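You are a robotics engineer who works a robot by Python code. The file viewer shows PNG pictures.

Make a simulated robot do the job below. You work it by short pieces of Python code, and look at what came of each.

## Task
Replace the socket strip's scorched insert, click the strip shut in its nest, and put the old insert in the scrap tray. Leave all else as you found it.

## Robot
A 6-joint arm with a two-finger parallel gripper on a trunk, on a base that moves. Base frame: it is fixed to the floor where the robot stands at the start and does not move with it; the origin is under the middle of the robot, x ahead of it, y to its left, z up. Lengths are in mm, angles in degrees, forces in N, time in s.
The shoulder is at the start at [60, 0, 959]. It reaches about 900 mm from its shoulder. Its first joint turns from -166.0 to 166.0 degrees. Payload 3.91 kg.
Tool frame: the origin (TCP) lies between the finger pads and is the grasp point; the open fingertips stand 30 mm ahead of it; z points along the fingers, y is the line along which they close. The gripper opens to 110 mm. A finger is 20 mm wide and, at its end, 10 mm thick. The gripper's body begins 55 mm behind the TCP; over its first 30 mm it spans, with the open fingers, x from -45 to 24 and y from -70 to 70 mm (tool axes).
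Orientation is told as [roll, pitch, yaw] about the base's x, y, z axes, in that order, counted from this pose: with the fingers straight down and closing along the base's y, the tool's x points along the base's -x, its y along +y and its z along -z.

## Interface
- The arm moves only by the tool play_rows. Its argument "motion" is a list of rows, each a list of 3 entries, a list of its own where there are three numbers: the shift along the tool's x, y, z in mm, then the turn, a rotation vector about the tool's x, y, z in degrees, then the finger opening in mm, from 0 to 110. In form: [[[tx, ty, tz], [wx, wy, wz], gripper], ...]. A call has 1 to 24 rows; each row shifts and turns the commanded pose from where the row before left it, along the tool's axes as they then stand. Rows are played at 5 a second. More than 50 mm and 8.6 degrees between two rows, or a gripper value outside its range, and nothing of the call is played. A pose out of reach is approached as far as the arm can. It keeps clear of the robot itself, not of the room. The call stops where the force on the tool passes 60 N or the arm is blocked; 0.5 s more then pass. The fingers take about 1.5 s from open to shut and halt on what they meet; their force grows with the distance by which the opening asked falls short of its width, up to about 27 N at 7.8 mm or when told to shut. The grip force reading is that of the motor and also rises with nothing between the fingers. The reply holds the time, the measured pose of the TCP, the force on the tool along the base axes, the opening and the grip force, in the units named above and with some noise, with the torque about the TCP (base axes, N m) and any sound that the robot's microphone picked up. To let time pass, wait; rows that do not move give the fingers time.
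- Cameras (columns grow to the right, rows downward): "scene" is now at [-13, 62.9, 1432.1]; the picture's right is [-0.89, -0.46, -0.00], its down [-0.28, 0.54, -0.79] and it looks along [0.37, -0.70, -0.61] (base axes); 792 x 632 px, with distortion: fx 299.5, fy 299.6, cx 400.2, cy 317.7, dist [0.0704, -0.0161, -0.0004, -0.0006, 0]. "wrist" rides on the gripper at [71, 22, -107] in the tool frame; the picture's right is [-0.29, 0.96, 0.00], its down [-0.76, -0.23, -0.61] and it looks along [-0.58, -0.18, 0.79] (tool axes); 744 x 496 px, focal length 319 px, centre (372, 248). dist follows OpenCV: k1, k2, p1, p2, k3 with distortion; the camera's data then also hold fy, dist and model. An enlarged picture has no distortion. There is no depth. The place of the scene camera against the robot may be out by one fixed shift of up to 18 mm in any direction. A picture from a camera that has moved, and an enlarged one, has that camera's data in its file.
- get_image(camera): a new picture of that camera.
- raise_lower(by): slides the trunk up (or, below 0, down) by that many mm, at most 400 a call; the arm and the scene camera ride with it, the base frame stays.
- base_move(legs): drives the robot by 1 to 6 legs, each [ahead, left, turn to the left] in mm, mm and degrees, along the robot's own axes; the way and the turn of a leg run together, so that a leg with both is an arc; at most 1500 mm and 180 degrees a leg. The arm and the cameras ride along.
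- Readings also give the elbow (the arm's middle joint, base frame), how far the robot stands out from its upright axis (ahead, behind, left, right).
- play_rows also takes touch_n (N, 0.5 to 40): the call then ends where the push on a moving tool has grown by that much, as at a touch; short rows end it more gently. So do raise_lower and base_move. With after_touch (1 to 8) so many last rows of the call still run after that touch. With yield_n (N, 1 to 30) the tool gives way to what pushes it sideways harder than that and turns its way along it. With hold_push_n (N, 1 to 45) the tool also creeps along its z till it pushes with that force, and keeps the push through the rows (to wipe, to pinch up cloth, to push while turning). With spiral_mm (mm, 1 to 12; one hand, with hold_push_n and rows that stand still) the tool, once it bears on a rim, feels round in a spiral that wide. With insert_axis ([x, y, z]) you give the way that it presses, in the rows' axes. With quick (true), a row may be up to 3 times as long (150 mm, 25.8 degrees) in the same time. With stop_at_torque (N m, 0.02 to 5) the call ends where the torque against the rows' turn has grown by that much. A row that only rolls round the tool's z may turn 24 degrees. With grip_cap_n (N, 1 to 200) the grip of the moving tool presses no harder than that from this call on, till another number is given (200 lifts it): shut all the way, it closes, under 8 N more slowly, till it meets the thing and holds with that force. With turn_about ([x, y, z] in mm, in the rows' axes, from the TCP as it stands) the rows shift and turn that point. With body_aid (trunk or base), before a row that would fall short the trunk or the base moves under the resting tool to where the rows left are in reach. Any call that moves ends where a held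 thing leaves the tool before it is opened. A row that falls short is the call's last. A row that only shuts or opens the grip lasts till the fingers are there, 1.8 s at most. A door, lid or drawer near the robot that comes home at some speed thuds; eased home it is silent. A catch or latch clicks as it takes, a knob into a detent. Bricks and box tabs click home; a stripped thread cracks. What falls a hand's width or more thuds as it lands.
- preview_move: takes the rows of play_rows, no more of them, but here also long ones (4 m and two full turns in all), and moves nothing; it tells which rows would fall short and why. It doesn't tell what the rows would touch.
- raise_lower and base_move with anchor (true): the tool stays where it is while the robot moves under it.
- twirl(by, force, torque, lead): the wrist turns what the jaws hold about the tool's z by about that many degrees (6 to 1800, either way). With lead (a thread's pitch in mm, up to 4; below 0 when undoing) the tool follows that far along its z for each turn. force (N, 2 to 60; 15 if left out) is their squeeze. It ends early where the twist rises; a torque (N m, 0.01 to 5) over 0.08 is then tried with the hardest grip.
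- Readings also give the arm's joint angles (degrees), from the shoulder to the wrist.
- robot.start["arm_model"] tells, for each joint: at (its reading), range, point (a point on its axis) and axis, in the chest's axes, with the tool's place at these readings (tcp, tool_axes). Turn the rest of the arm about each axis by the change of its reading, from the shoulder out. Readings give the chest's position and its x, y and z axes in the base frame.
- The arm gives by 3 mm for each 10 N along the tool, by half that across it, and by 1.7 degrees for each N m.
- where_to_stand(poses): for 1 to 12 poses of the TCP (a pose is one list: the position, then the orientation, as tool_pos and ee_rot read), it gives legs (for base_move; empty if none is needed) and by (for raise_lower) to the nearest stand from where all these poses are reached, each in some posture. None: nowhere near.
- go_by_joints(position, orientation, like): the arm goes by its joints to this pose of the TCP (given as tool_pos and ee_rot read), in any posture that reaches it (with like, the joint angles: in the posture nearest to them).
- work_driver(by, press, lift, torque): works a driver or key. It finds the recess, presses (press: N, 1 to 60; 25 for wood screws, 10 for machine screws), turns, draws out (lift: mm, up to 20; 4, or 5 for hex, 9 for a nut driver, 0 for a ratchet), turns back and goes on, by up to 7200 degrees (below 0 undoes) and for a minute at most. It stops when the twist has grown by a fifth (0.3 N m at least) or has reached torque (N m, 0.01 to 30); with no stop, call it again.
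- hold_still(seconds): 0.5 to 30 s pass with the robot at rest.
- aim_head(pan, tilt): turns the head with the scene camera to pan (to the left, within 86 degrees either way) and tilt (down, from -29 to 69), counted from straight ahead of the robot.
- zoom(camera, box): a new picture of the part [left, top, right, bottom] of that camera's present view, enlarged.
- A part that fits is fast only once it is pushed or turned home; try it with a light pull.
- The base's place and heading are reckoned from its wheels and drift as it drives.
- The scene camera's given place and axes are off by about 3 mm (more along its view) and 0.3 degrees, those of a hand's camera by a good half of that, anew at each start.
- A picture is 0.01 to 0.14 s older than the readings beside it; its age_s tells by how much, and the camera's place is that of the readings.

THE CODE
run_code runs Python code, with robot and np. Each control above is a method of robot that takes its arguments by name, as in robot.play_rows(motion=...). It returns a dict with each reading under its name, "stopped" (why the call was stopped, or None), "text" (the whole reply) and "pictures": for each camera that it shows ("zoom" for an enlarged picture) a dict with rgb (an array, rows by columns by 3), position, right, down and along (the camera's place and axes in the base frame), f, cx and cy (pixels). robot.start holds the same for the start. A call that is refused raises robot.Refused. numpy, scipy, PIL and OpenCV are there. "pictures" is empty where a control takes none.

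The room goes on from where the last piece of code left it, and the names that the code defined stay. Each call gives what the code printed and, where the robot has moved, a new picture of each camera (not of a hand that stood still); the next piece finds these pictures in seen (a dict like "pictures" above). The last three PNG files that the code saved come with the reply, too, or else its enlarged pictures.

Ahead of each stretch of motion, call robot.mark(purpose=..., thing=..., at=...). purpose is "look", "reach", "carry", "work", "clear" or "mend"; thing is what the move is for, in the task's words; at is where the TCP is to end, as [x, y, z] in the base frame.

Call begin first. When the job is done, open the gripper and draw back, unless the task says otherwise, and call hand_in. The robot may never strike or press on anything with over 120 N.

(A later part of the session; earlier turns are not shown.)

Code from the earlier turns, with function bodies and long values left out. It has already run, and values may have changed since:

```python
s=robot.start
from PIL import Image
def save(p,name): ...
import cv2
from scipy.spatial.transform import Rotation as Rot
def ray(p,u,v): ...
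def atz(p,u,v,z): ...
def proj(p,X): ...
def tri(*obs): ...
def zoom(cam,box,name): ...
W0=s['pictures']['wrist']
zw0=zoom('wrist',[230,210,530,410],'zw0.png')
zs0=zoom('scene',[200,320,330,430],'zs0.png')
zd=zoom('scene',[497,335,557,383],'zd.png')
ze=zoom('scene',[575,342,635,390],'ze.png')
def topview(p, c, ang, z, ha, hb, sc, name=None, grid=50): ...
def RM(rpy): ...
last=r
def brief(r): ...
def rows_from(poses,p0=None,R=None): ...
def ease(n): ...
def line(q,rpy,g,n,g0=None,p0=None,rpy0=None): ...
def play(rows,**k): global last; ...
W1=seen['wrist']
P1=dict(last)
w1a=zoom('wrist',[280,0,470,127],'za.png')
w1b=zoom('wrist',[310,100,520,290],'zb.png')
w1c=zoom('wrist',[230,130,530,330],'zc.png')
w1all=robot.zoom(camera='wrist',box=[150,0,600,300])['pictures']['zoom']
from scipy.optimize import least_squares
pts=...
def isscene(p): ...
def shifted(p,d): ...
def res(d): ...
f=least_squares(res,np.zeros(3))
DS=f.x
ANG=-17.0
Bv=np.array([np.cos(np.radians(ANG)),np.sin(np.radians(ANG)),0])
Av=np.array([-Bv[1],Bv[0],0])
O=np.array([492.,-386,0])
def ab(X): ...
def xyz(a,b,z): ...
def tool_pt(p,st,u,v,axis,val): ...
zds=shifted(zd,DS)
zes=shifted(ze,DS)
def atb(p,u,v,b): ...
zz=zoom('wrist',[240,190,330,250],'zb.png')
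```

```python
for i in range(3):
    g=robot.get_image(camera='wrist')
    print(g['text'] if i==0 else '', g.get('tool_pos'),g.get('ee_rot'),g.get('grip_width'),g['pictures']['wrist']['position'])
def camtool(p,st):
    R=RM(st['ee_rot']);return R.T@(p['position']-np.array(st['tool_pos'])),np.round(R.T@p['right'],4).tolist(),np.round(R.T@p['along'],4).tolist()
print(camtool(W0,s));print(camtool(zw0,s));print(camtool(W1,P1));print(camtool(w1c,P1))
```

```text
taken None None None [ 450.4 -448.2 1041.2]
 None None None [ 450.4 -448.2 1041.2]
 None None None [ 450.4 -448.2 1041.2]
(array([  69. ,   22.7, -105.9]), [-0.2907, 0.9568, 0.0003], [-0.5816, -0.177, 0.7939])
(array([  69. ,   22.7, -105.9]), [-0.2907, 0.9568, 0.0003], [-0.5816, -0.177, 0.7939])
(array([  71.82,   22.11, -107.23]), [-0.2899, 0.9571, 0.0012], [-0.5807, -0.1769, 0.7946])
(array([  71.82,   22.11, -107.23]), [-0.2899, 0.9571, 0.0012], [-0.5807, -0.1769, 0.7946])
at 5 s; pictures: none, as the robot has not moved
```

```python
last=robot.hold_still(seconds=0.5);print(last['text'])
g=robot.get_image(camera='wrist')['pictures']['wrist'];print(g['position'],camtool(g,last))
```

```text
time_s: 5.1
tool_pos: [492.0, -385.7, 932.9]
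ee_rot: [-0.1, -0.1, 72.9]
ft_force: [-0.5, 0.6, -0.7]
mean force: [-0.11, -0.32, -0.09]
torque: [0.0, -0.01, 0.0]
grip_width: 75.7
finger_force: 0.1
joint angles: [41.8, 48.3, 0.0, 51.0, 0.2, 80.6, -114.7]
elbow: [246.9, -166.4, 1224.0]
trunk travel left (down, up): [-399.0, 191.0]
robot x, y, heading: [-4.6, -1.4, -0.0]
stands out: [553.0, 296.0, 296.0, 474.0]
chest position: [1.3, 0.3, 958.9]
chest axes: [[1.0, 0.0, -0.0008], [0.0, 1.0, 0.0005], [0.0008, -0.0005, 1.0]]
head pan, tilt: [-10.1, 40.0]
[ 451.1 -447.  1039.7] (array([  70.43,   20.88, -106.96]), [-0.2909, 0.9568, -0.0031], [-0.5823, -0.1746, 0.7939])
at 5 s; pictures: scene, wrist
```

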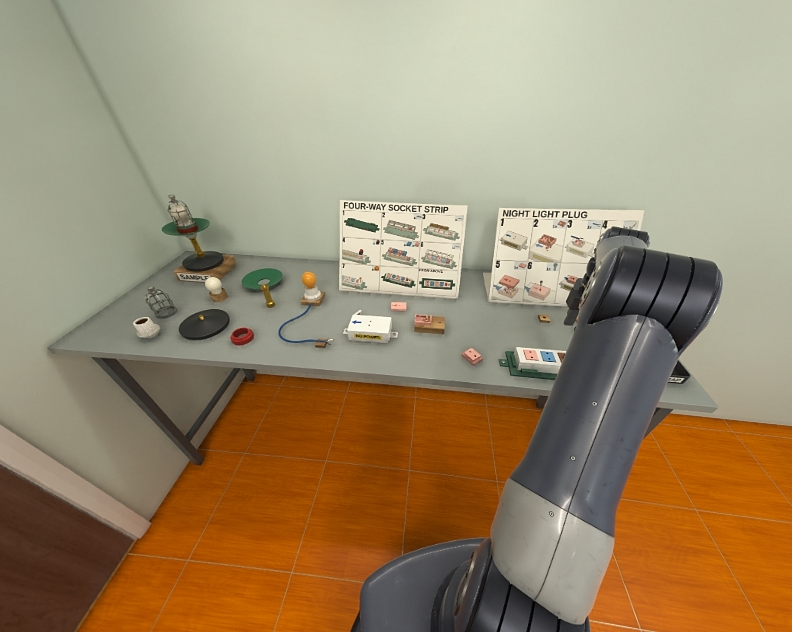

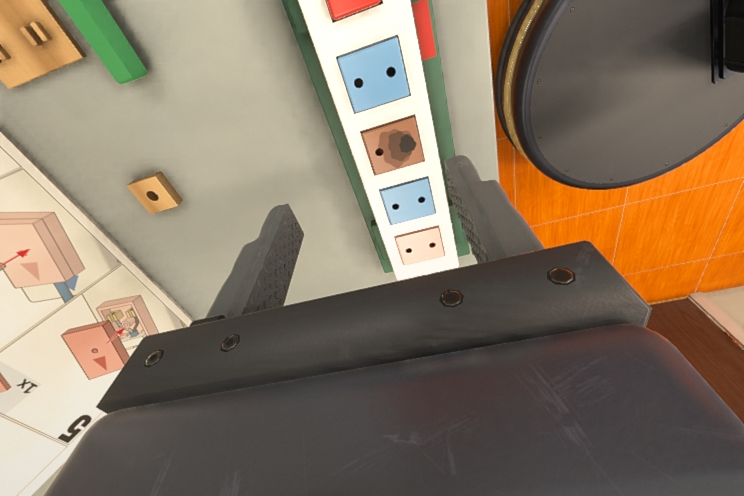

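```python
from scipy import ndimage as ndi
def holes(p,thr=45,amin=60,amax=6000):
    im=np.asarray(p['rgb']).astype(float).max(2)
    m=ndi.binary_fill_holes(ndi.binary_closing(im<thr,iterations=2))
    L,n=ndi.label(m);out=[]
    for i,sl in enumerate(ndi.find_objects(L),1):
        mm=(L[sl]==i);A=mm.sum()
        if amin<A<amax and 0.65<A/mm.size<0.88 and 0.5<mm.shape[0]/mm.shape[1]<2:
            c=ndi.center_of_mass(mm);out.append((c[1]+sl[1].start,c[0]+sl[0].start,A))
    return out
P2=dict(last);W2=seen['wrist']
w2a=robot.zoom(camera='wrist',box=[280,0,470,127])['pictures']['zoom']
w2b=robot.zoom(camera='wrist',box=[310,100,520,290])['pictures']['zoom']
for p in (w1a,w2a,w1b,w2b):
    print([ab(atz(p,u,v,841))[:2] for u,v,A in holes(p,80)])
zz2=zoom('wrist',[425,145,515,205],'zb.png')
```

```text
[]
[]
[array([  3.1 , -21.52]), array([ 3.15, -3.2 ]), array([ 45.02, -22.2 ]), array([45.08, -3.17]), array([ 86.92, -22.21]), array([86.96, -3.25])]
[array([  3.52, -22.11]), array([ 3.49, -3.93]), array([ 45.13, -22.72]), array([45.13, -3.9 ]), array([ 86.82, -22.73]), array([86.79, -3.89])]
at 5 s; pictures: zb.png
```

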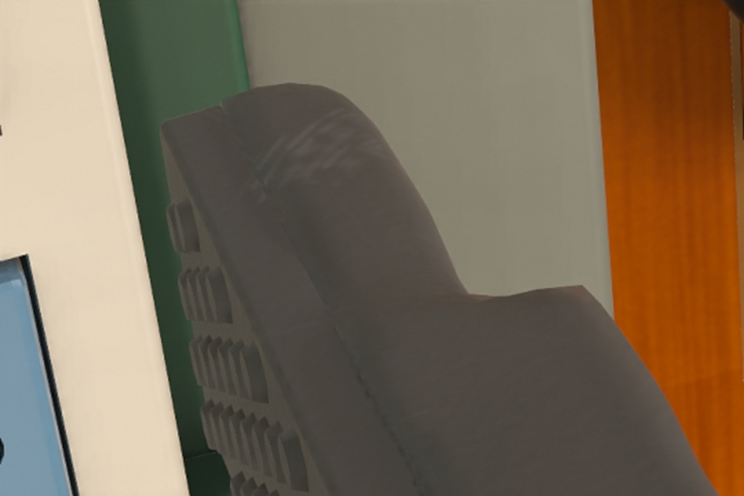

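```python
al=np.array([-0.5815,-0.1765,0.7941]);al/=np.linalg.norm(al)
ri=np.array([-0.2905,0.9569,0.0]);ri-=al*(ri@al);ri/=np.linalg.norm(ri)
dn=np.cross(al,ri);RC=np.c_[ri,dn,al]  # camera axes in tool frame
def tray_(p,u,v):
    d=RC@np.array([(u-p['cx'])/p['f'],(v-p['cy'])/p['f'],1]);return d/d[2]
for n,p,uv in [('L near 75.7',zz,(399,111)),('L far 75.7',zz,(533,367)),('R near 75.7',zz2,(161,123)),('L near 110',zw0,(72,4)),('L far 110',zw0,(111.5,77)),('R near 110',W0,(483.5,149))]:
    print(n,tray_(p,*uv)*137)
Image.fromarray(np.asarray(W0['rgb'])[135:195,465:555].astype(np.uint8)).resize((900,600),Image.BICUBIC).save('za.png')
Image.fromarray(np.asarray(zw0['rgb'])[0:100,0:150].astype(np.uint8)).resize((900,600),Image.BICUBIC).save('zb.png')
```

```text
L near 75.7 [-62.24 -61.6  137.  ]
L far 75.7 [-81.48 -61.65 137.  ]
R near 75.7 [-62.35  14.85 137.  ]
L near 110 [-62.24 -77.56 137.  ]
L far 110 [-80.9  -78.45 137.  ]
R near 110 [-62.39  31.94 137.  ]
at 5 s; pictures: za.png, zb.png
```

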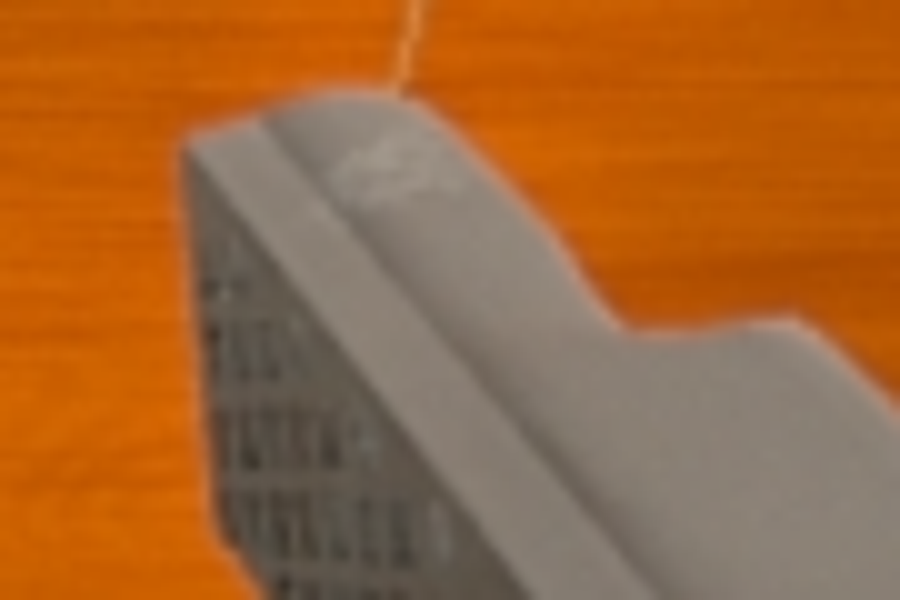

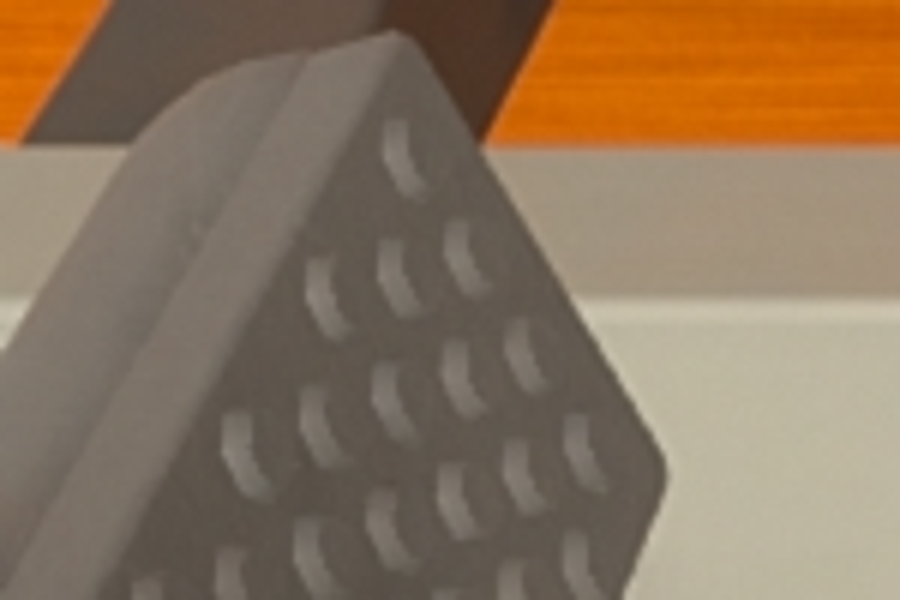

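```python
CT=np.array([72.6,23.6,-108.4])
def est_pos(st,p=None):
    # mean of the hand reading and the one implied by the wrist camera's reading
    if p is None: p=st['pictures'].get('wrist') if st.get('pictures') else None
    if p is None: p=robot.get_image(camera='wrist')['pictures']['wrist']
    R=RM(st['ee_rot'])
    return 0.5*(np.array(st['tool_pos'])+p['position']-R@np.array([71,22,-107.]))
tgt=xyz(1,-14.5,885)
robot.mark(purpose='reach',thing="socket strip's cover",at=list(map(float,tgt)))
p0=np.array([492.3,-385.7,933.5])
play(rows_from(line(tgt,[0,0,73],66,5,g0=74,p0=p0),p0=p0))
print(ab(last['tool_pos']),ab(est_pos(last)))
```

```text
{'time_s': 6.8, 'stopped': None, 'tool_pos': [478.7, -380.8, 886.7], 'ee_rot': [0.1, 0.3, 72.9], 'ft_force': [0.8, -0.4, 0.3], 'torque': [-0.01, -0.04, 0.01], 'grip_width': 65.7, 'finger_force': 0.0, 'joint angles': [42.3, 48.7, 0.0, 58.8, -0.3, 72.4, -115.1]}
  >> joints allow a turn about the tool's z of: [280.0, -50.0]
[  1.08 -14.24 886.7 ] [  0.76 -13.95 886.55]
at 7 s; pictures: scene, wrist
```

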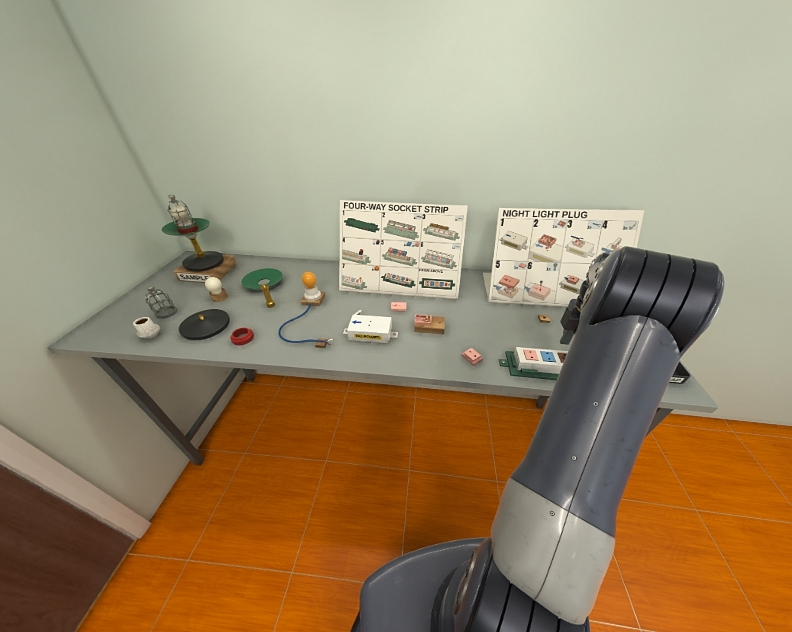

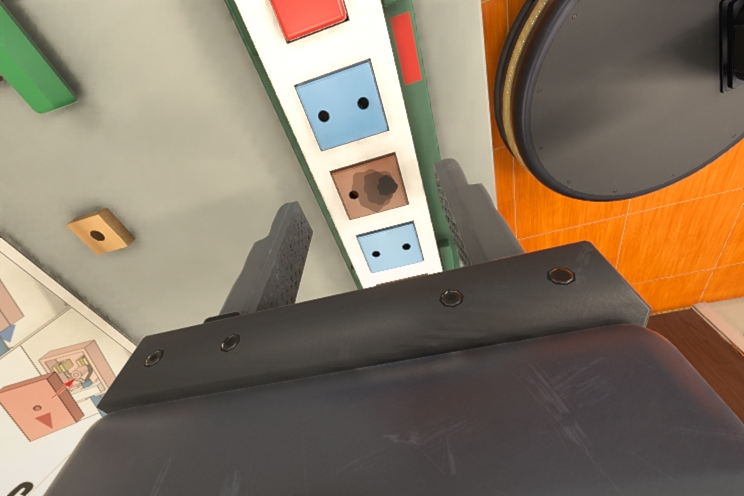

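```python
def mosaic(box=(186,0,558,372),k=4):
    # stitched enlargement of the wrist picture, as one pinhole picture
    l,t,r_,b=box;tw,th=744//k,496//k
    F=319.4*k;CX=(372-l)*k;CY=(248-t)*k
    im=np.zeros(((b-t)*k,(r_-l)*k,3),np.float32);wt=np.zeros(im.shape[:2],np.float32)
    ys=np.linspace(t,b-th,max(1,int(np.ceil((b-t-th)/(th-8)))+1));xs=np.linspace(l,r_-tw,max(1,int(np.ceil((r_-l-tw)/(tw-8)))+1))
    for y in ys:
        for x in xs:
            z=robot.zoom(camera='wrist',box=[int(x),int(y),int(x)+tw,int(y)+th])['pictures']['zoom']
            sc=F/z['f'];M=np.array([[sc,0,CX-sc*z['cx']],[0,sc,CY-sc*z['cy']]])
            src=np.asarray(z['rgb']).astype(np.float32);h,w=src.shape[:2]
            m=np.minimum.outer(np.minimum(np.arange(h),np.arange(h)[::-1]),np.minimum(np.arange(w),np.arange(w)[::-1])).astype(np.float32)
            mw=cv2.warpAffine(m,M,wt.shape[::-1]);im+=cv2.warpAffine(src,M,wt.shape[::-1],flags=cv2.INTER_CUBIC,borderMode=cv2.BORDER_REPLICATE)*mw[...,None];wt+=mw
    out=dict(z);out.update(rgb=np.clip(im/np.maximum(wt,1e-3)[...,None],0,255).astype(np.uint8),f=F,cx=CX,cy=CY);return out
# hand frame H: origin between the fingertips' ends; axes (a,b,up) when yaw=73  -> a=-x_tool, b=-y_tool, up=-z_tool
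TIP=np.array([0,0,30.])
def hproj(p,X):
    Xt=-np.atleast_2d(np.array(X,float))+TIP-CT;c=Xt@RC
    return np.c_[p['cx']+p['f']*c[:,0]/c[:,2],p['cy']+p['f']*c[:,1]/c[:,2]]
def hat(p,u,v,val,axis=2):
    d=-tray_(p,u,v);o=-(CT-TIP);return o+d*(val-o[axis])/d[axis]
def hview(p,z,a0,a1,b0,b1,sc,name=None,grid=10):
    W=int((a1-a0)*sc);H=int((b1-b0)*sc);uu,vv=np.meshgrid(np.arange(W),np.arange(H))
    X=np.c_[(a1-uu/sc).ravel(),(b1-vv/sc).ravel(),np.full(W*H,z)]
    m=hproj(p,X).astype(np.float32).reshape(H,W,2)
    im=cv2.remap(np.asarray(p['rgb']).astype(np.uint8),m[...,0],m[...,1],cv2.INTER_CUBIC)
    if grid:
        for g in np.arange(np.ceil(a0/grid)*grid,a1,grid):
            u=int(round((a1-g)*sc));cv2.putText(im,str(int(g)),(u-10,12),0,0.35,(255,255,0))
            for h in np.arange(np.ceil(b0/grid)*grid,b1,grid):
                cv2.drawMarker(im,(u,int(round((b1-h)*sc))),(0,255,0) if (g==0 or h==0) else (255,255,0),cv2.MARKER_CROSS,5,1)
        for h in np.arange(np.ceil(b0/grid)*grid,b1,grid): cv2.putText(im,str(int(h)),(2,int((b1-h)*sc)+4),0,0.35,(255,255,0))
    if name: Image.fromarray(im).save(name)
    return im
M3=mosaic((220,0,520,300));P3=dict(last)
save(M3,'za.png')
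```

```text
at 7 s; pictures: za.png
```

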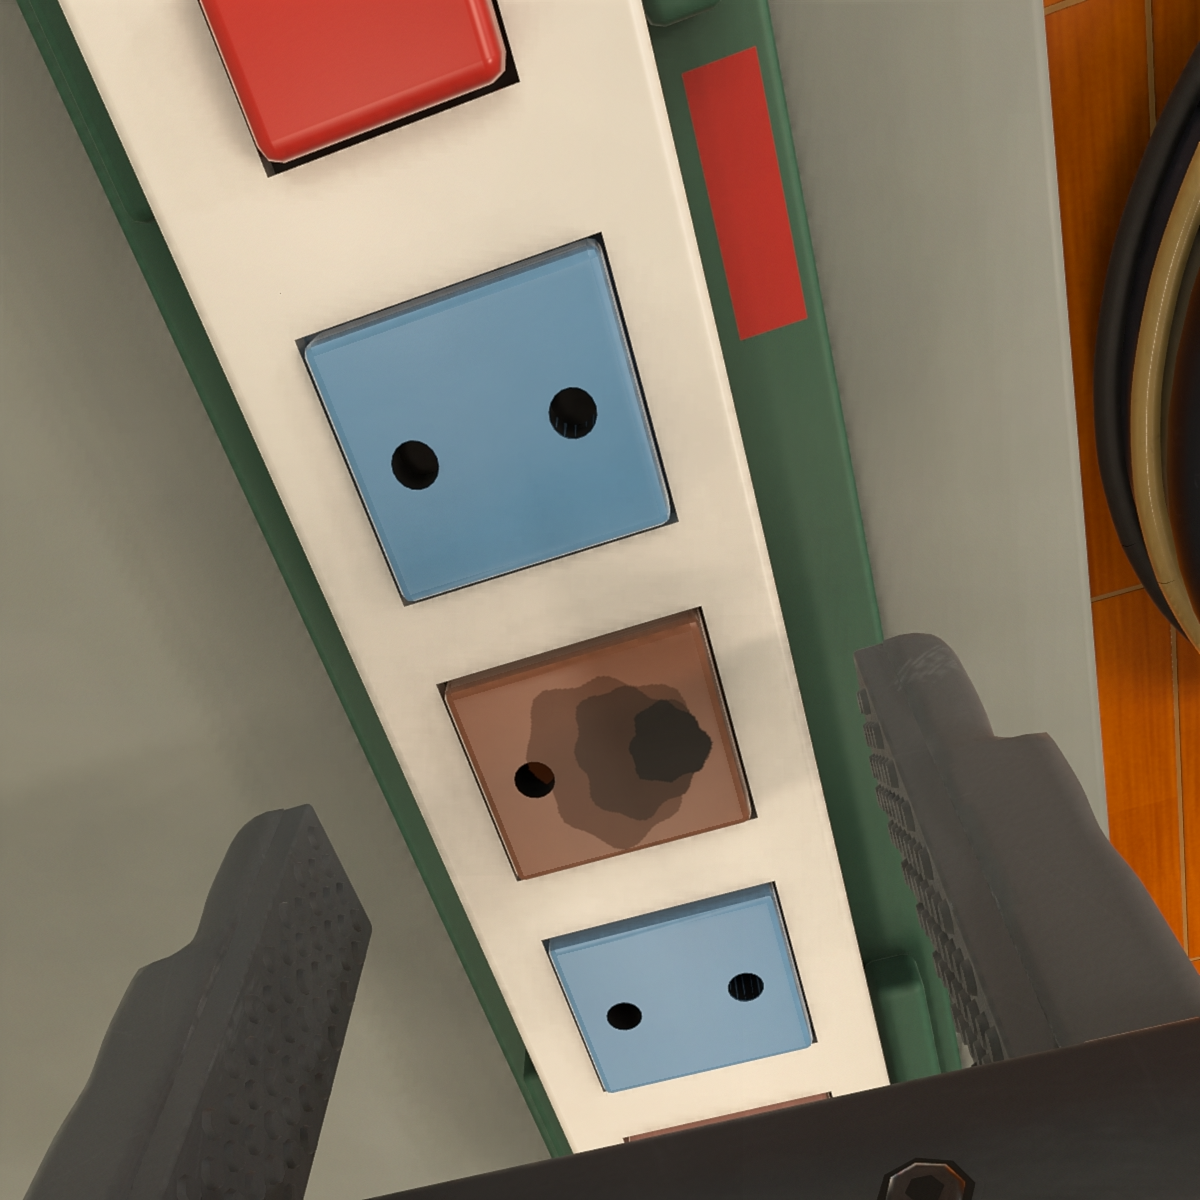

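```python
def pose_apply(x,P): return np.array(P,float)@Rot.from_rotvec(x[3:6],degrees=True).as_matrix().T+x[:3]
obs3=[('w',-42,-1,1,295,340),('w',-42,-1,-1,602,232),('w',-42,1,-1,678,521),('w',-42,1,1,404,606),
('w',0,-1,1,437,684),('w',0,-1,-1,701,606),('w',0,1,-1,757,817),('w',0,1,1,517,881),
('w',42,-1,1,541,941),('w',42,-1,-1,775,882),('w',42,1,-1,817,1042),('w',42,1,1,603,1091),
('w',84,-1,1,623,1138),('w',84,-1,-1,831,1092),
('h',-42,0,1,415,465),('h',-42,0,-1,573,412.5),('h',0,0,1,534.5,779.5),('h',42,0,1,624.5,1016),('h',42,0,-1,746,987)]
def model(x,obs):
    return np.array([[a+sa*x[6],sb*x[7],0] if t=='w' else [a,sb*x[8],x[9]] for t,a,sa,sb,u,v in obs])
f=least_squares(lambda x:(hproj(M3,pose_apply(x,model(x,obs3)))-np.array([o[4:] for o in obs3])).ravel(),[0,0,-17,0,0,0,15.6,17.6,9.5,2])
print(f.x,np.abs(f.fun).max());X3=f.x
zc_=X3[2]
print('edges',[hat(M3,*uv,zc_-0.5) for uv in [(59,0),(574,1152),(644,0),(890,1085)]])
print('red',[hat(M3,*uv,zc_-32) for uv in [(682,73),(755,46),(807,318),(742,340)]])
print('tips',[hat(M3,*uv,0) for uv in [(310,803),(372,927),(855,652)]])
# seam on the front face, from the scene camera (anchored on the first insert's holes)
def anchor(p,uvs,Xs):
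    q=dict(p);q['position']=p['position']+DS
    q['position']=q['position']+np.mean([np.array(X)-atz(q,*uv,X[2]) for uv,X in zip(uvs,Xs)],0);return q
zda=anchor(zd,[(438.5,220),(459.5,290.5),(657,237.5),(682,308.5)],[xyz(84,9.5,841.5),xyz(84,-9.5,841.5),xyz(42,9.5,841.5),xyz(42,-9.5,841.5)])
zea=anchor(ze,[(114,188),(148,261.5)],[xyz(-42,9.5,841.5),xyz(-42,-9.5,841.5)])
print([atb(zda,*uv,-27) for uv in [(600,385),(598,402),(590,486),(300,360),(297,378)]])
print([atb(zea,*uv,-27) for uv in [(400,366),(395,385),(200,455),(605,377),(597,399)]])
Image.fromarray(np.asarray(zd['rgb'])[300:500,230:530].astype(np.uint8)).resize((1200,800),Image.BICUBIC).save('za.png')
Image.fromarray(np.asarray(ze['rgb'])[300:500,380:680].astype(np.uint8)).resize((1200,800),Image.BICUBIC).save('zb.png')
```

```text
[  2.14  -0.16 -16.36   0.15  -0.2   -0.09  15.55  17.59   9.5    2.17] 0.6682241554551638
edges [array([-88.95,  26.5 , -16.86]), array([ 72.05,  26.32, -16.86]), array([-72.64, -27.23, -16.86]), array([ 72.53, -27.31, -16.86])]
red [array([-64.75, -30.4 , -48.36]), array([-64.75, -39.27, -48.36]), array([-34.76, -39.39, -48.36]), array([-34.68, -30.63, -48.36])]
tips [array([-9.77, 33.63,  0.  ]), array([ 9.46, 33.69,  0.  ]), array([ -9.55, -33.72,   0.  ])]
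[array([ 59.8 , -27.  , 836.47]), array([ 58.77, -27.  , 831.64]), array([ 53.23, -27.  , 807.29]), array([116.23, -27.  , 836.03]), array([115.53, -27.  , 830.86])]
[array([-83.41, -27.  , 837.14]), array([-84.67, -27.  , 831.83]), array([-58.73, -27.  , 807.34]), array([-119.07,  -27.  ,  839.06]), array([-120.32,  -27.  ,  832.9 ])]
at 7 s; pictures: za.png, zb.png
```

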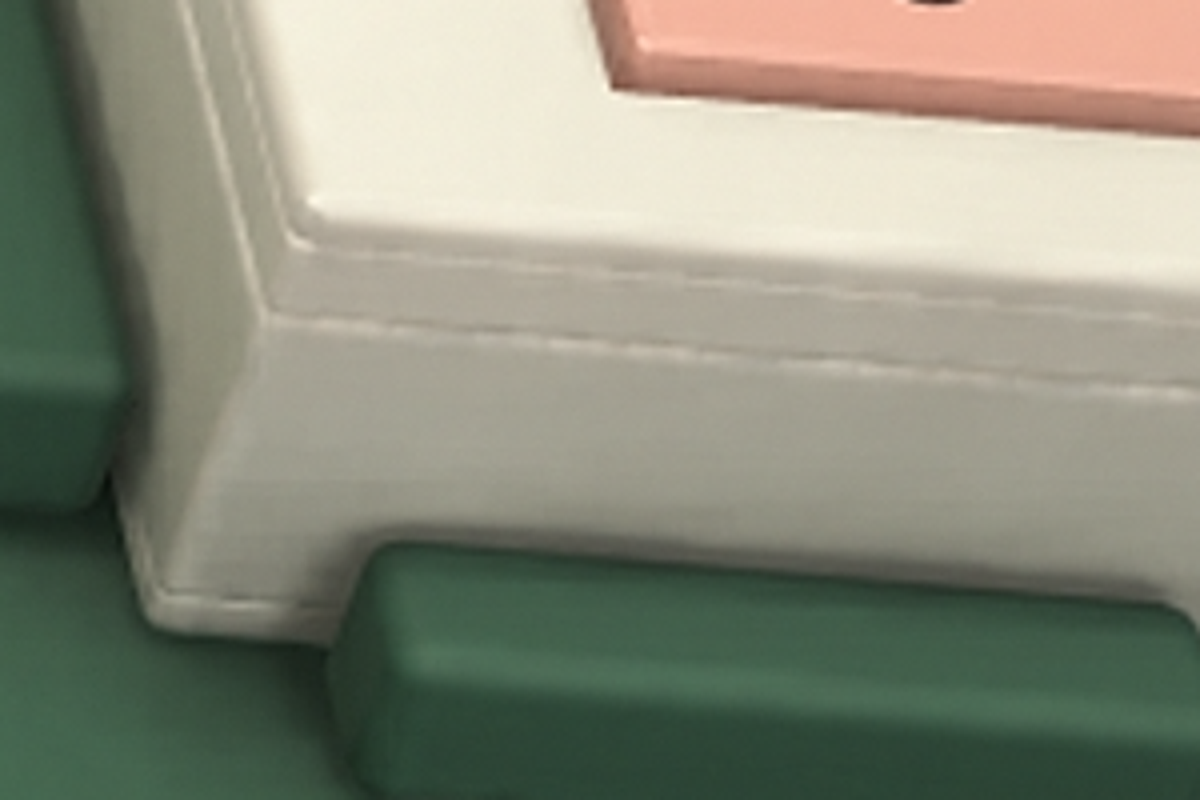

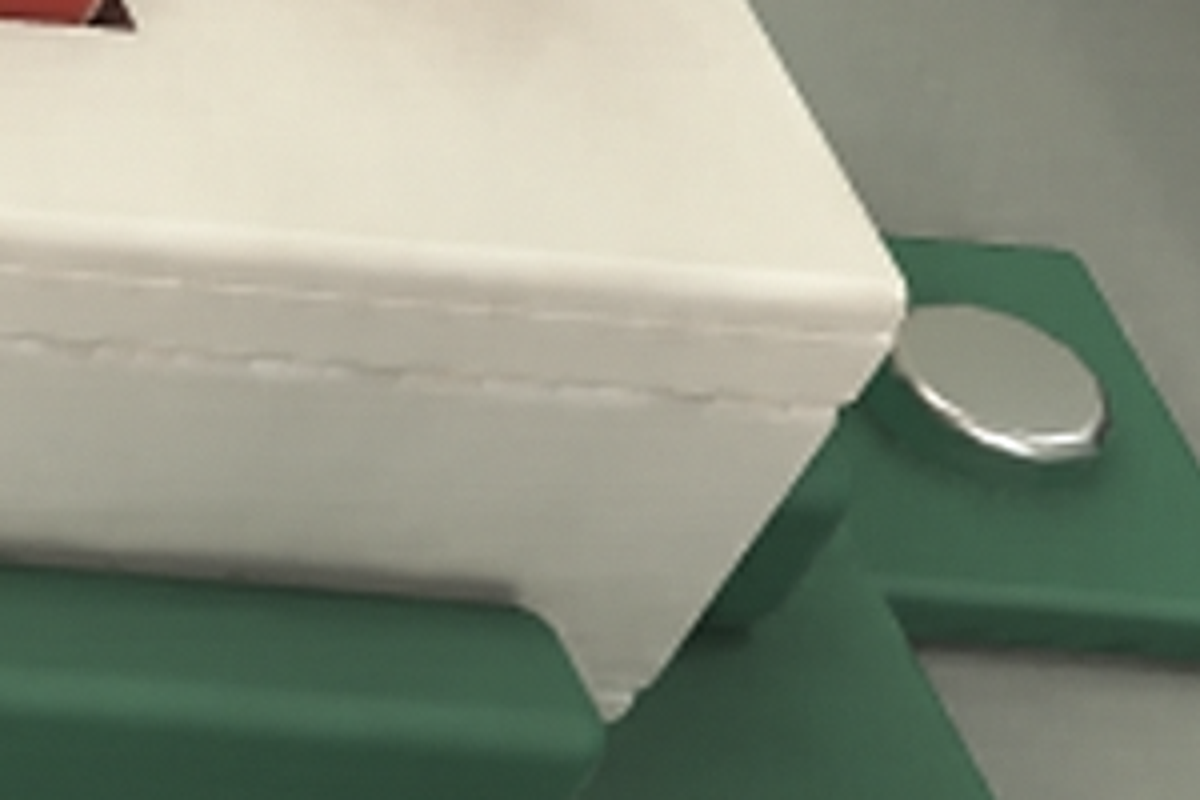

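```python
def hrows(d,g,n,w=(0,0,0),g0=None):
    # d in hand axes (a,b,up)
    t=np.r_[0,ease(n)];g0=g if g0 is None else g0
    return [[[float(-x*(t[i+1]-t[i])) for x in d],[float(x*(t[i+1]-t[i])) for x in w],float(g0+(g-g0)*t[i+1])] for i in range(n)]
def still(g,n=1): return [[[0,0,0],[0,0,0],g] for _ in range(n)]
def mark(purpose,thing,at): robot.mark(purpose=purpose,thing=thing,at=[round(float(x),1) for x in at])
def edgefit(p,segs,x0,rng=(14,6,3),free=range(6),draw=None,step=1.0):
    # segs: (P0,P1,N,sign) N: in-plane direction of the search; sign +1 = gets brighter along N, 0 = any
    G=cv2.GaussianBlur(np.asarray(p['rgb']).astype(np.float32),(0,0),0.8);x=np.array(x0,float);free=list(free)
    P=[];T=[];N=[];SG=[]
    for A,B,n,sg in segs:
        A=np.array(A,float);B=np.array(B,float);L=np.linalg.norm(B-A)
        for t in np.linspace(0,1,max(2,int(L/step))): P.append(A+(B-A)*t);T.append((B-A)/L);N.append(n);SG.append(sg)
    P,T,N,SG=map(lambda q:np.array(q,float),(P,T,N,SG))
    for R_ in rng:
        u=hproj(p,pose_apply(x,P));t=hproj(p,pose_apply(x,P+0.1*T))-u;t/=np.linalg.norm(t,axis=1)[:,None]
        n=np.c_[-t[:,1],t[:,0]];n*=np.sign(((hproj(p,pose_apply(x,P+0.1*N))-u)*n).sum(1))[:,None]
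        ss=np.arange(-R_,R_+.01,0.25);q=(u[:,None]+ss[None,:,None]*n[:,None]).astype(np.float32)
        prof=cv2.remap(G,q[...,0],q[...,1],cv2.INTER_CUBIC);g=ndi.gaussian_filter1d(prof,2,axis=1,order=1,mode='nearest')*4
        sc=np.where(SG[:,None]==0,np.linalg.norm(g,axis=2)/1.73,g.mean(2)*SG[:,None])
        i=sc.argmax(1);ok=(sc.max(1)>4)&(i>0)&(i<len(ss)-1)&(u>R_+2).all(1)&(u[:,0]<G.shape[1]-R_-2)&(u[:,1]<G.shape[0]-R_-2)
        m=u+ss[i][:,None]*n
        def rs(y):
            xx=x.copy();xx[free]=y;return ((hproj(p,pose_apply(xx,P[ok]))-m[ok])*n[ok]).sum(1)
        f=least_squares(rs,x[free],loss='cauchy',f_scale=1.0 if R_>4 else 0.5);x[free]=f.x
    if draw:
        im=np.asarray(p['rgb']).astype(np.uint8).copy()
        for uu,o in zip(hproj(p,pose_apply(x,P)),ok): cv2.circle(im,tuple(int(round(c)) for c in uu),1,(0,255,0) if o else (255,0,255),-1)
        Image.fromarray(im).save(draw)
    return x,int(ok.sum()),len(ok),round(float(np.median(np.abs(f.fun))),2)
def rect(a,ha,hb,z,sg,m=2,sides='nfLR'):
    o=[]
    if 'n' in sides:o.append(([a-ha,-hb+m,z],[a-ha,hb-m,z],[-1,0,0],sg))
    if 'f' in sides:o.append(([a+ha,-hb+m,z],[a+ha,hb-m,z],[1,0,0],sg))
    if 'L' in sides:o.append(([a-ha+m,hb,z],[a+ha-m,hb,z],[0,1,0],sg))
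    if 'R' in sides:o.append(([a-ha+m,-hb,z],[a+ha-m,-hb,z],[0,-1,0],sg))
    return o
def circ(a,b,z,r=2.6,n=12):
    o=[]
    for k in range(n):
        t=2*np.pi*k/n;N=np.array([np.cos(t),np.sin(t),0]);T=np.array([-N[1],N[0],0]);c=np.array([a,b,z])+r*N
        o.append((c-0.15*T,c+0.15*T,N,1))
    return o
def ins_holes(a,z): return circ(a,9.5,z)+circ(a,-9.5,z)
SEG_SHUT=sum([rect(a,15.6,17.6,0,1,sides='nR') for a in (-42,0,42)],[])+ins_holes(-42,2.17)+ins_holes(42,2.17)
print(edgefit(M3,SEG_SHUT,X3[:6]))
mark('reach',"socket strip's cover",xyz(0.8,-14.2,864.5))
play(hrows([0,-0.2,-21.8],66,4,w=(0.15,-0.2,-0.09)))
M4=mosaic((220,0,520,300));X4=edgefit(M4,SEG_SHUT,[2.1,0,5.4,0,0,0],draw='za.png');print(X4,ab(est_pos(last)))
```

```text
(array([  2.13,  -0.11, -16.55,   0.23,  -0.36,  -0.11]), 270, 270, 0.11)
{'time_s': 8.0, 'stopped': None, 'tool_pos': [478.6, -381.0, 864.0], 'ee_rot': [0.1, 0.2, 72.9], 'ft_force': [-0.3, -0.1, -0.2], 'torque': [-0.01, -0.03, 0.02], 'grip_width': 65.7, 'finger_force': 0.0, 'joint angles': [42.3, 50.2, 0.0, 60.2, -0.3, 69.6, -115.1]}
  >> joints allow a turn about the tool's z of: [280.0, -50.0]
(array([ 2.17,  0.05,  4.87,  0.2 , -0.32, -0.11]), 264, 270, 0.17) [  0.9  -14.65 864.46]
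at 8 s; pictures: scene, wrist, za.png
```

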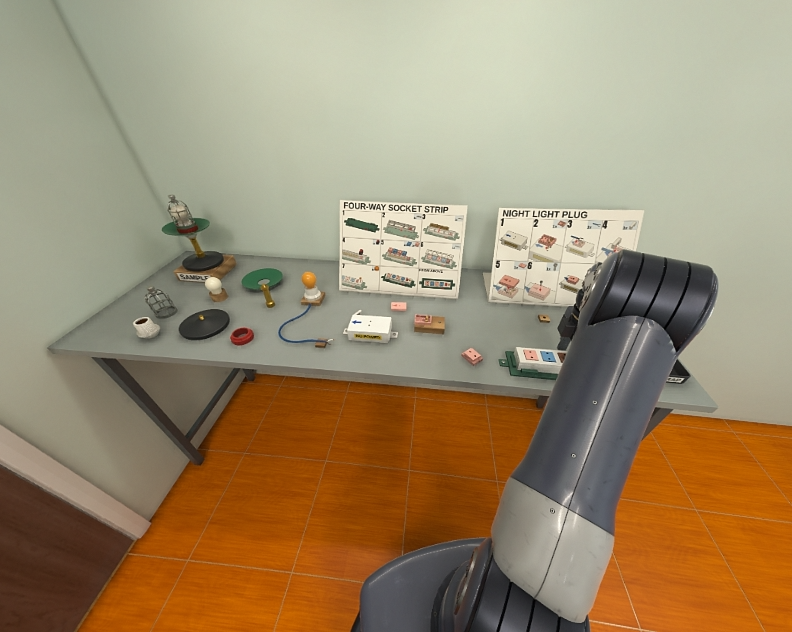

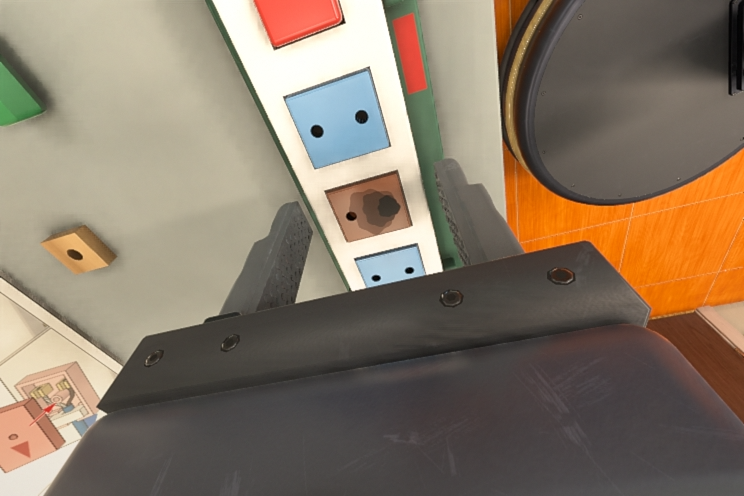

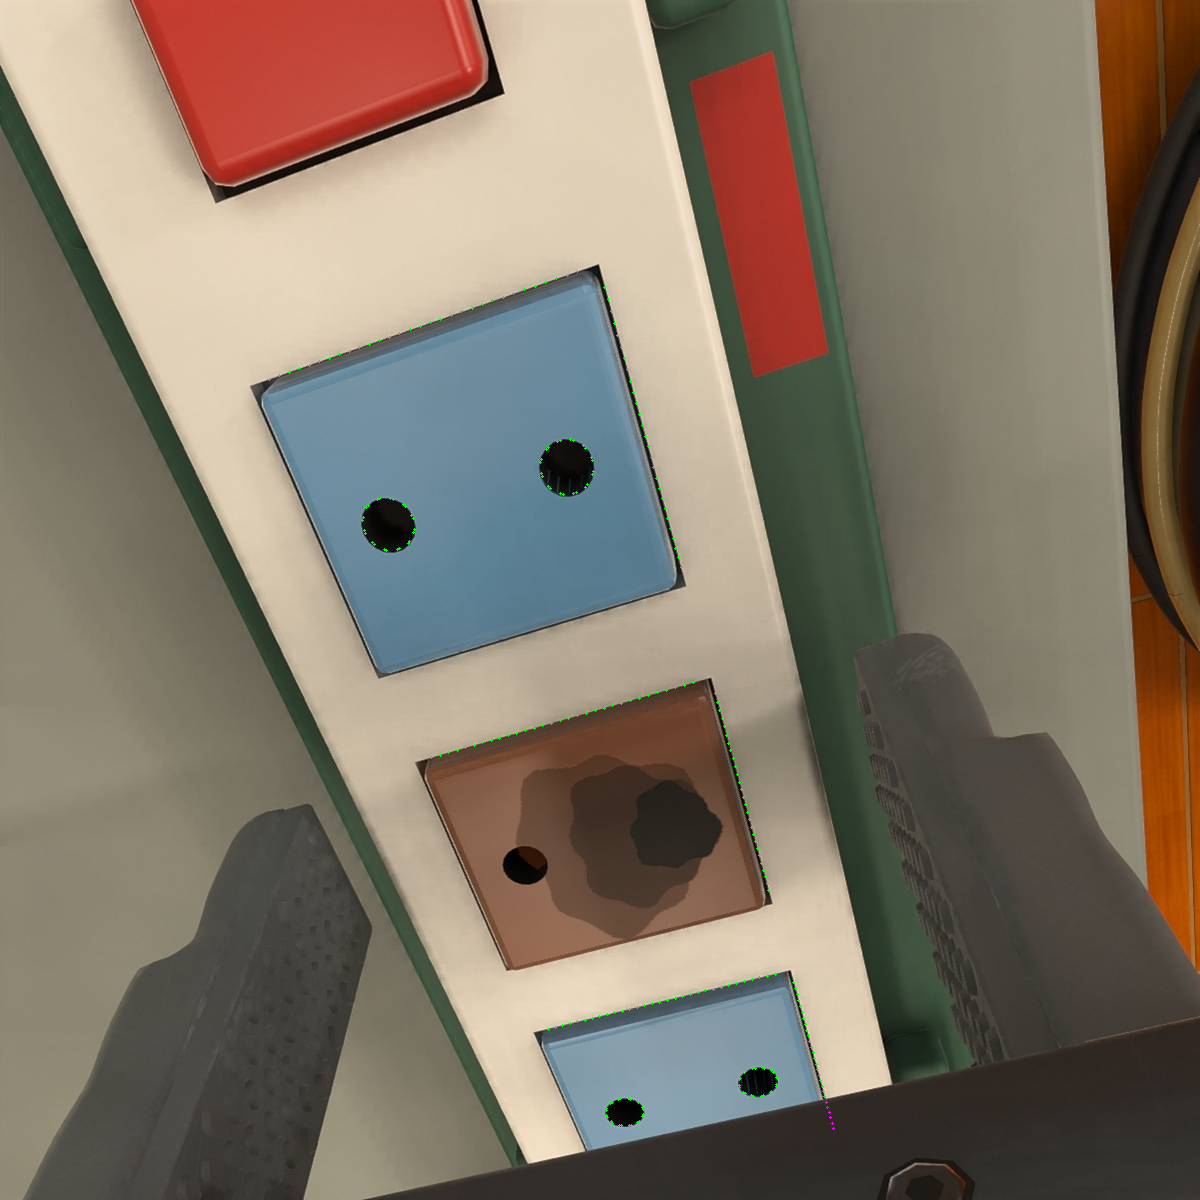

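```python
play(hrows([0,0,-0.5],58,1)+still(44,2))
M5=mosaic((220,0,520,300));print(edgefit(M5,SEG_SHUT,[2.1,0,5.4,0,0,0]))
mark('carry',"socket strip's cover",xyz(0.8,-14.4,878))
play(hrows([0,0,14],44,5),touch_n=15)
M6=mosaic((220,0,520,300));save(M6,'za.png')
zz=zoom('scene',[497,335,557,383],'zb.png')
```

```text
{'time_s': 9.2, 'stopped': None, 'tool_pos': [477.2, -382.1, 864.9], 'ee_rot': [0.0, -0.1, 72.9], 'ft_force': [0.5, -1.2, 1.8], 'torque': [-0.01, 0.0, 0.03], 'grip_width': 53.0, 'finger_force': 25.8, 'joint angles': [42.5, 50.0, 0.0, 60.4, 0.1, 69.6, -115.5]}
  >> mean force: [0.34, -1.88, 1.89]
  >> joints allow a turn about the tool's z of: [280.0, -50.0]
(array([ 2.46,  0.12,  4.67,  0.04,  0.04, -0.02]), 264, 270, 0.17)
{'time_s': 10.7, 'stopped': None, 'tool_pos': [477.5, -381.2, 878.9], 'ee_rot': [0.0, -0.1, 72.9], 'ft_force': [0.7, 0.4, 0.8], 'torque': [0.01, -0.03, 0.01], 'grip_width': 46.4, 'finger_force': 0.0, 'joint angles': [42.4, 49.1, 0.0, 59.4, 0.1, 71.5, -115.5]}
  >> joints allow a turn about the tool's z of: [280.0, -50.0]
at 11 s; pictures: scene, wrist, za.png, zb.png
```

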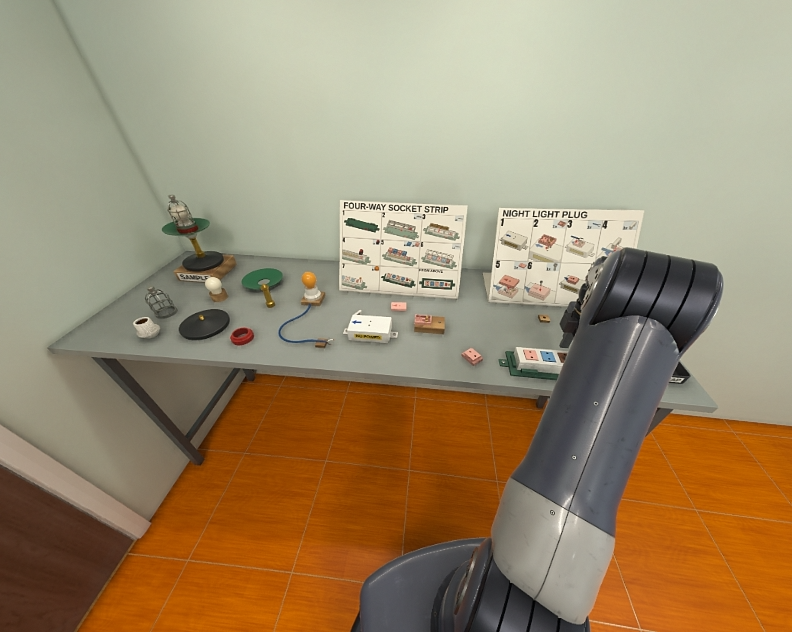

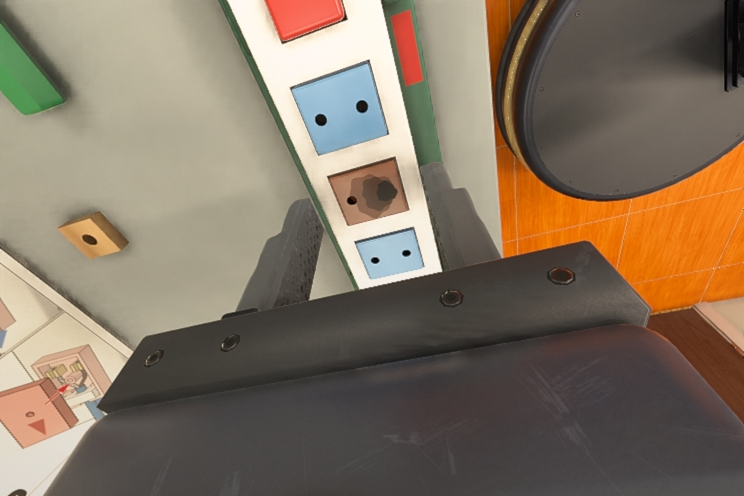

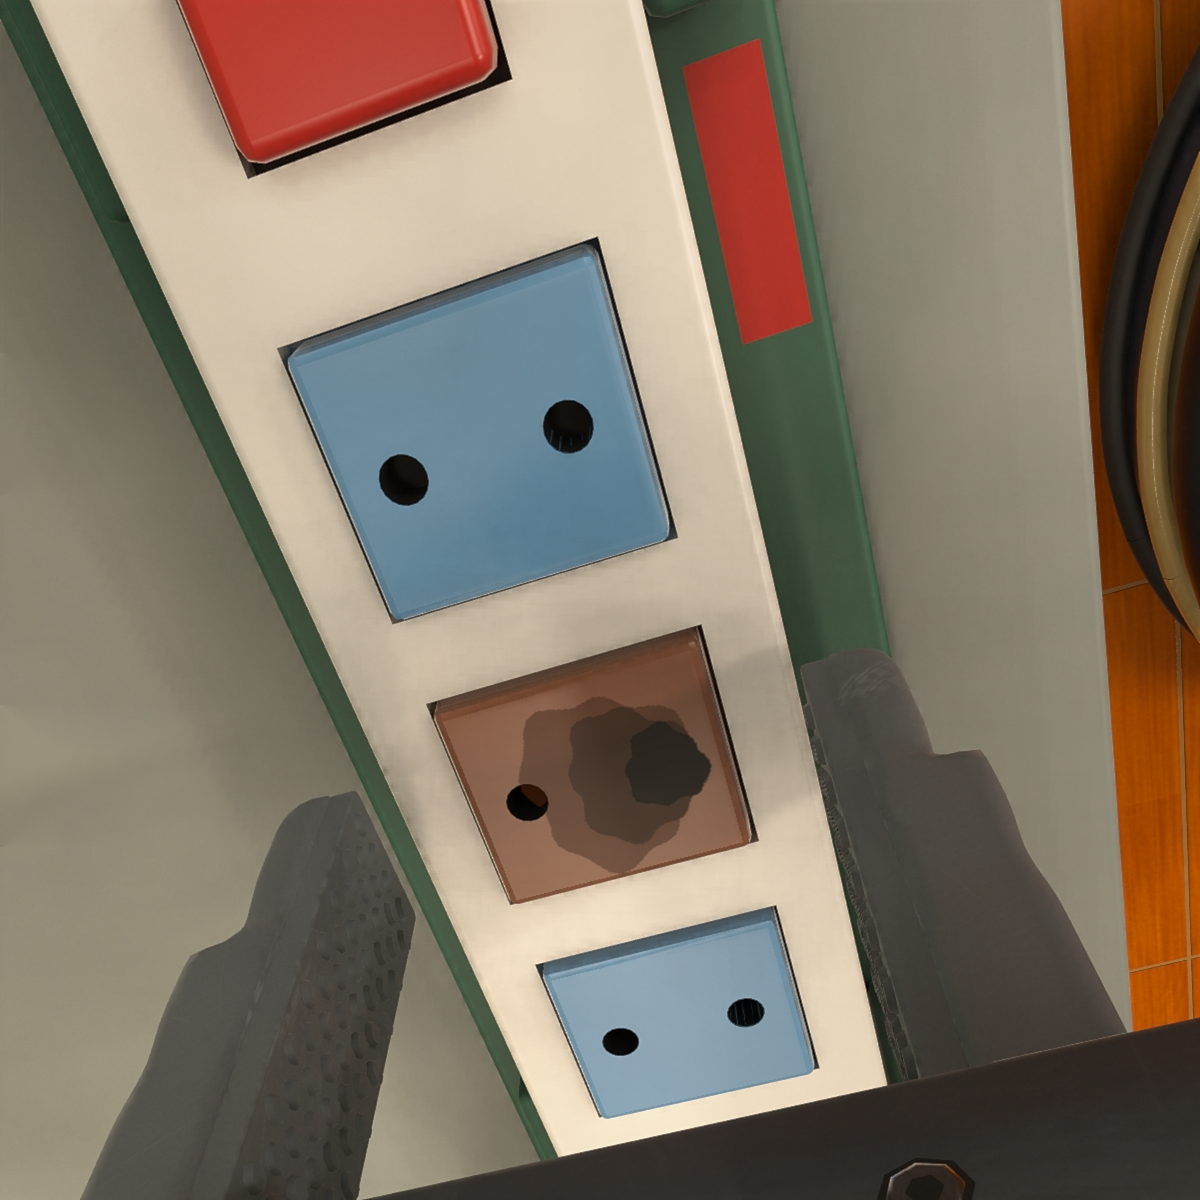

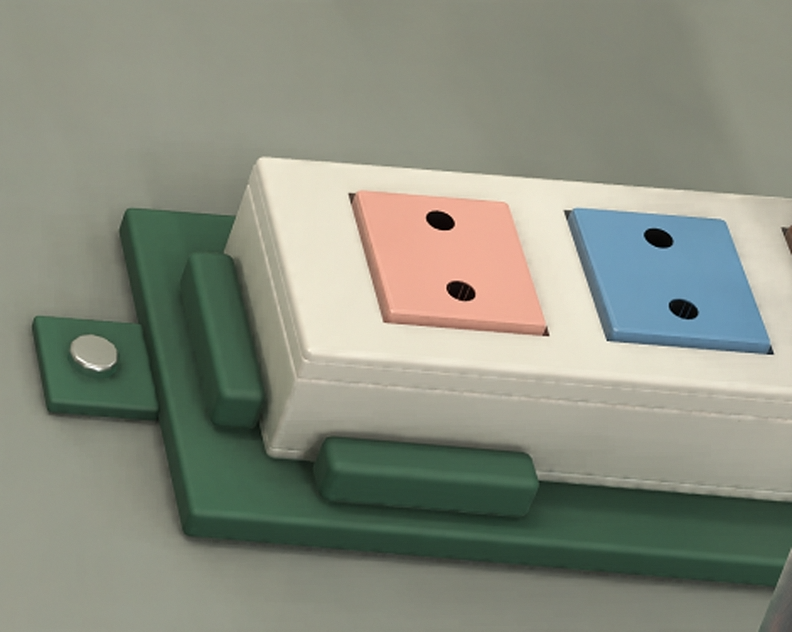

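```python
Image.fromarray(M5['rgb'][560:1160,200:1100]).resize((1350,900),Image.BICUBIC).save('za.png')
X6=edgefit(M6,SEG_SHUT,[2.4,0,-9,0,0,0]);print(X6,ab(est_pos(last)))
print(last['text'])
```

```text
(array([ 1.57,  0.22, -9.59,  0.01,  0.12,  0.05]), 270, 270, 0.11) [  1.1  -14.47 879.21]
time_s: 10.7
tool_pos: [477.5, -381.2, 878.9]
ee_rot: [0.0, -0.1, 72.9]
ft_force: [0.7, 0.4, 0.8]
torque: [0.01, -0.03, 0.01]
grip_width: 46.4
finger_force: 0.0
joint angles: [42.4, 49.1, 0.0, 59.4, 0.1, 71.5, -115.5]
elbow: [249.6, -170.8, 1219.9]
joints allow a turn about the tool's z of: [280.0, -50.0]
trunk travel left (down, up): [-399.0, 191.0]
robot x, y, heading: [-4.6, -1.4, -0.0]
stands out: [538.0, 296.0, 296.0, 470.0]
chest position: [1.3, 0.3, 959.0]
chest axes: [[1.0, 0.0, -0.0008], [0.0, 1.0, 0.0005], [0.0008, -0.0005, 1.0]]
head pan, tilt: [-10.1, 40.0]
at 11 s; pictures: za.png
```

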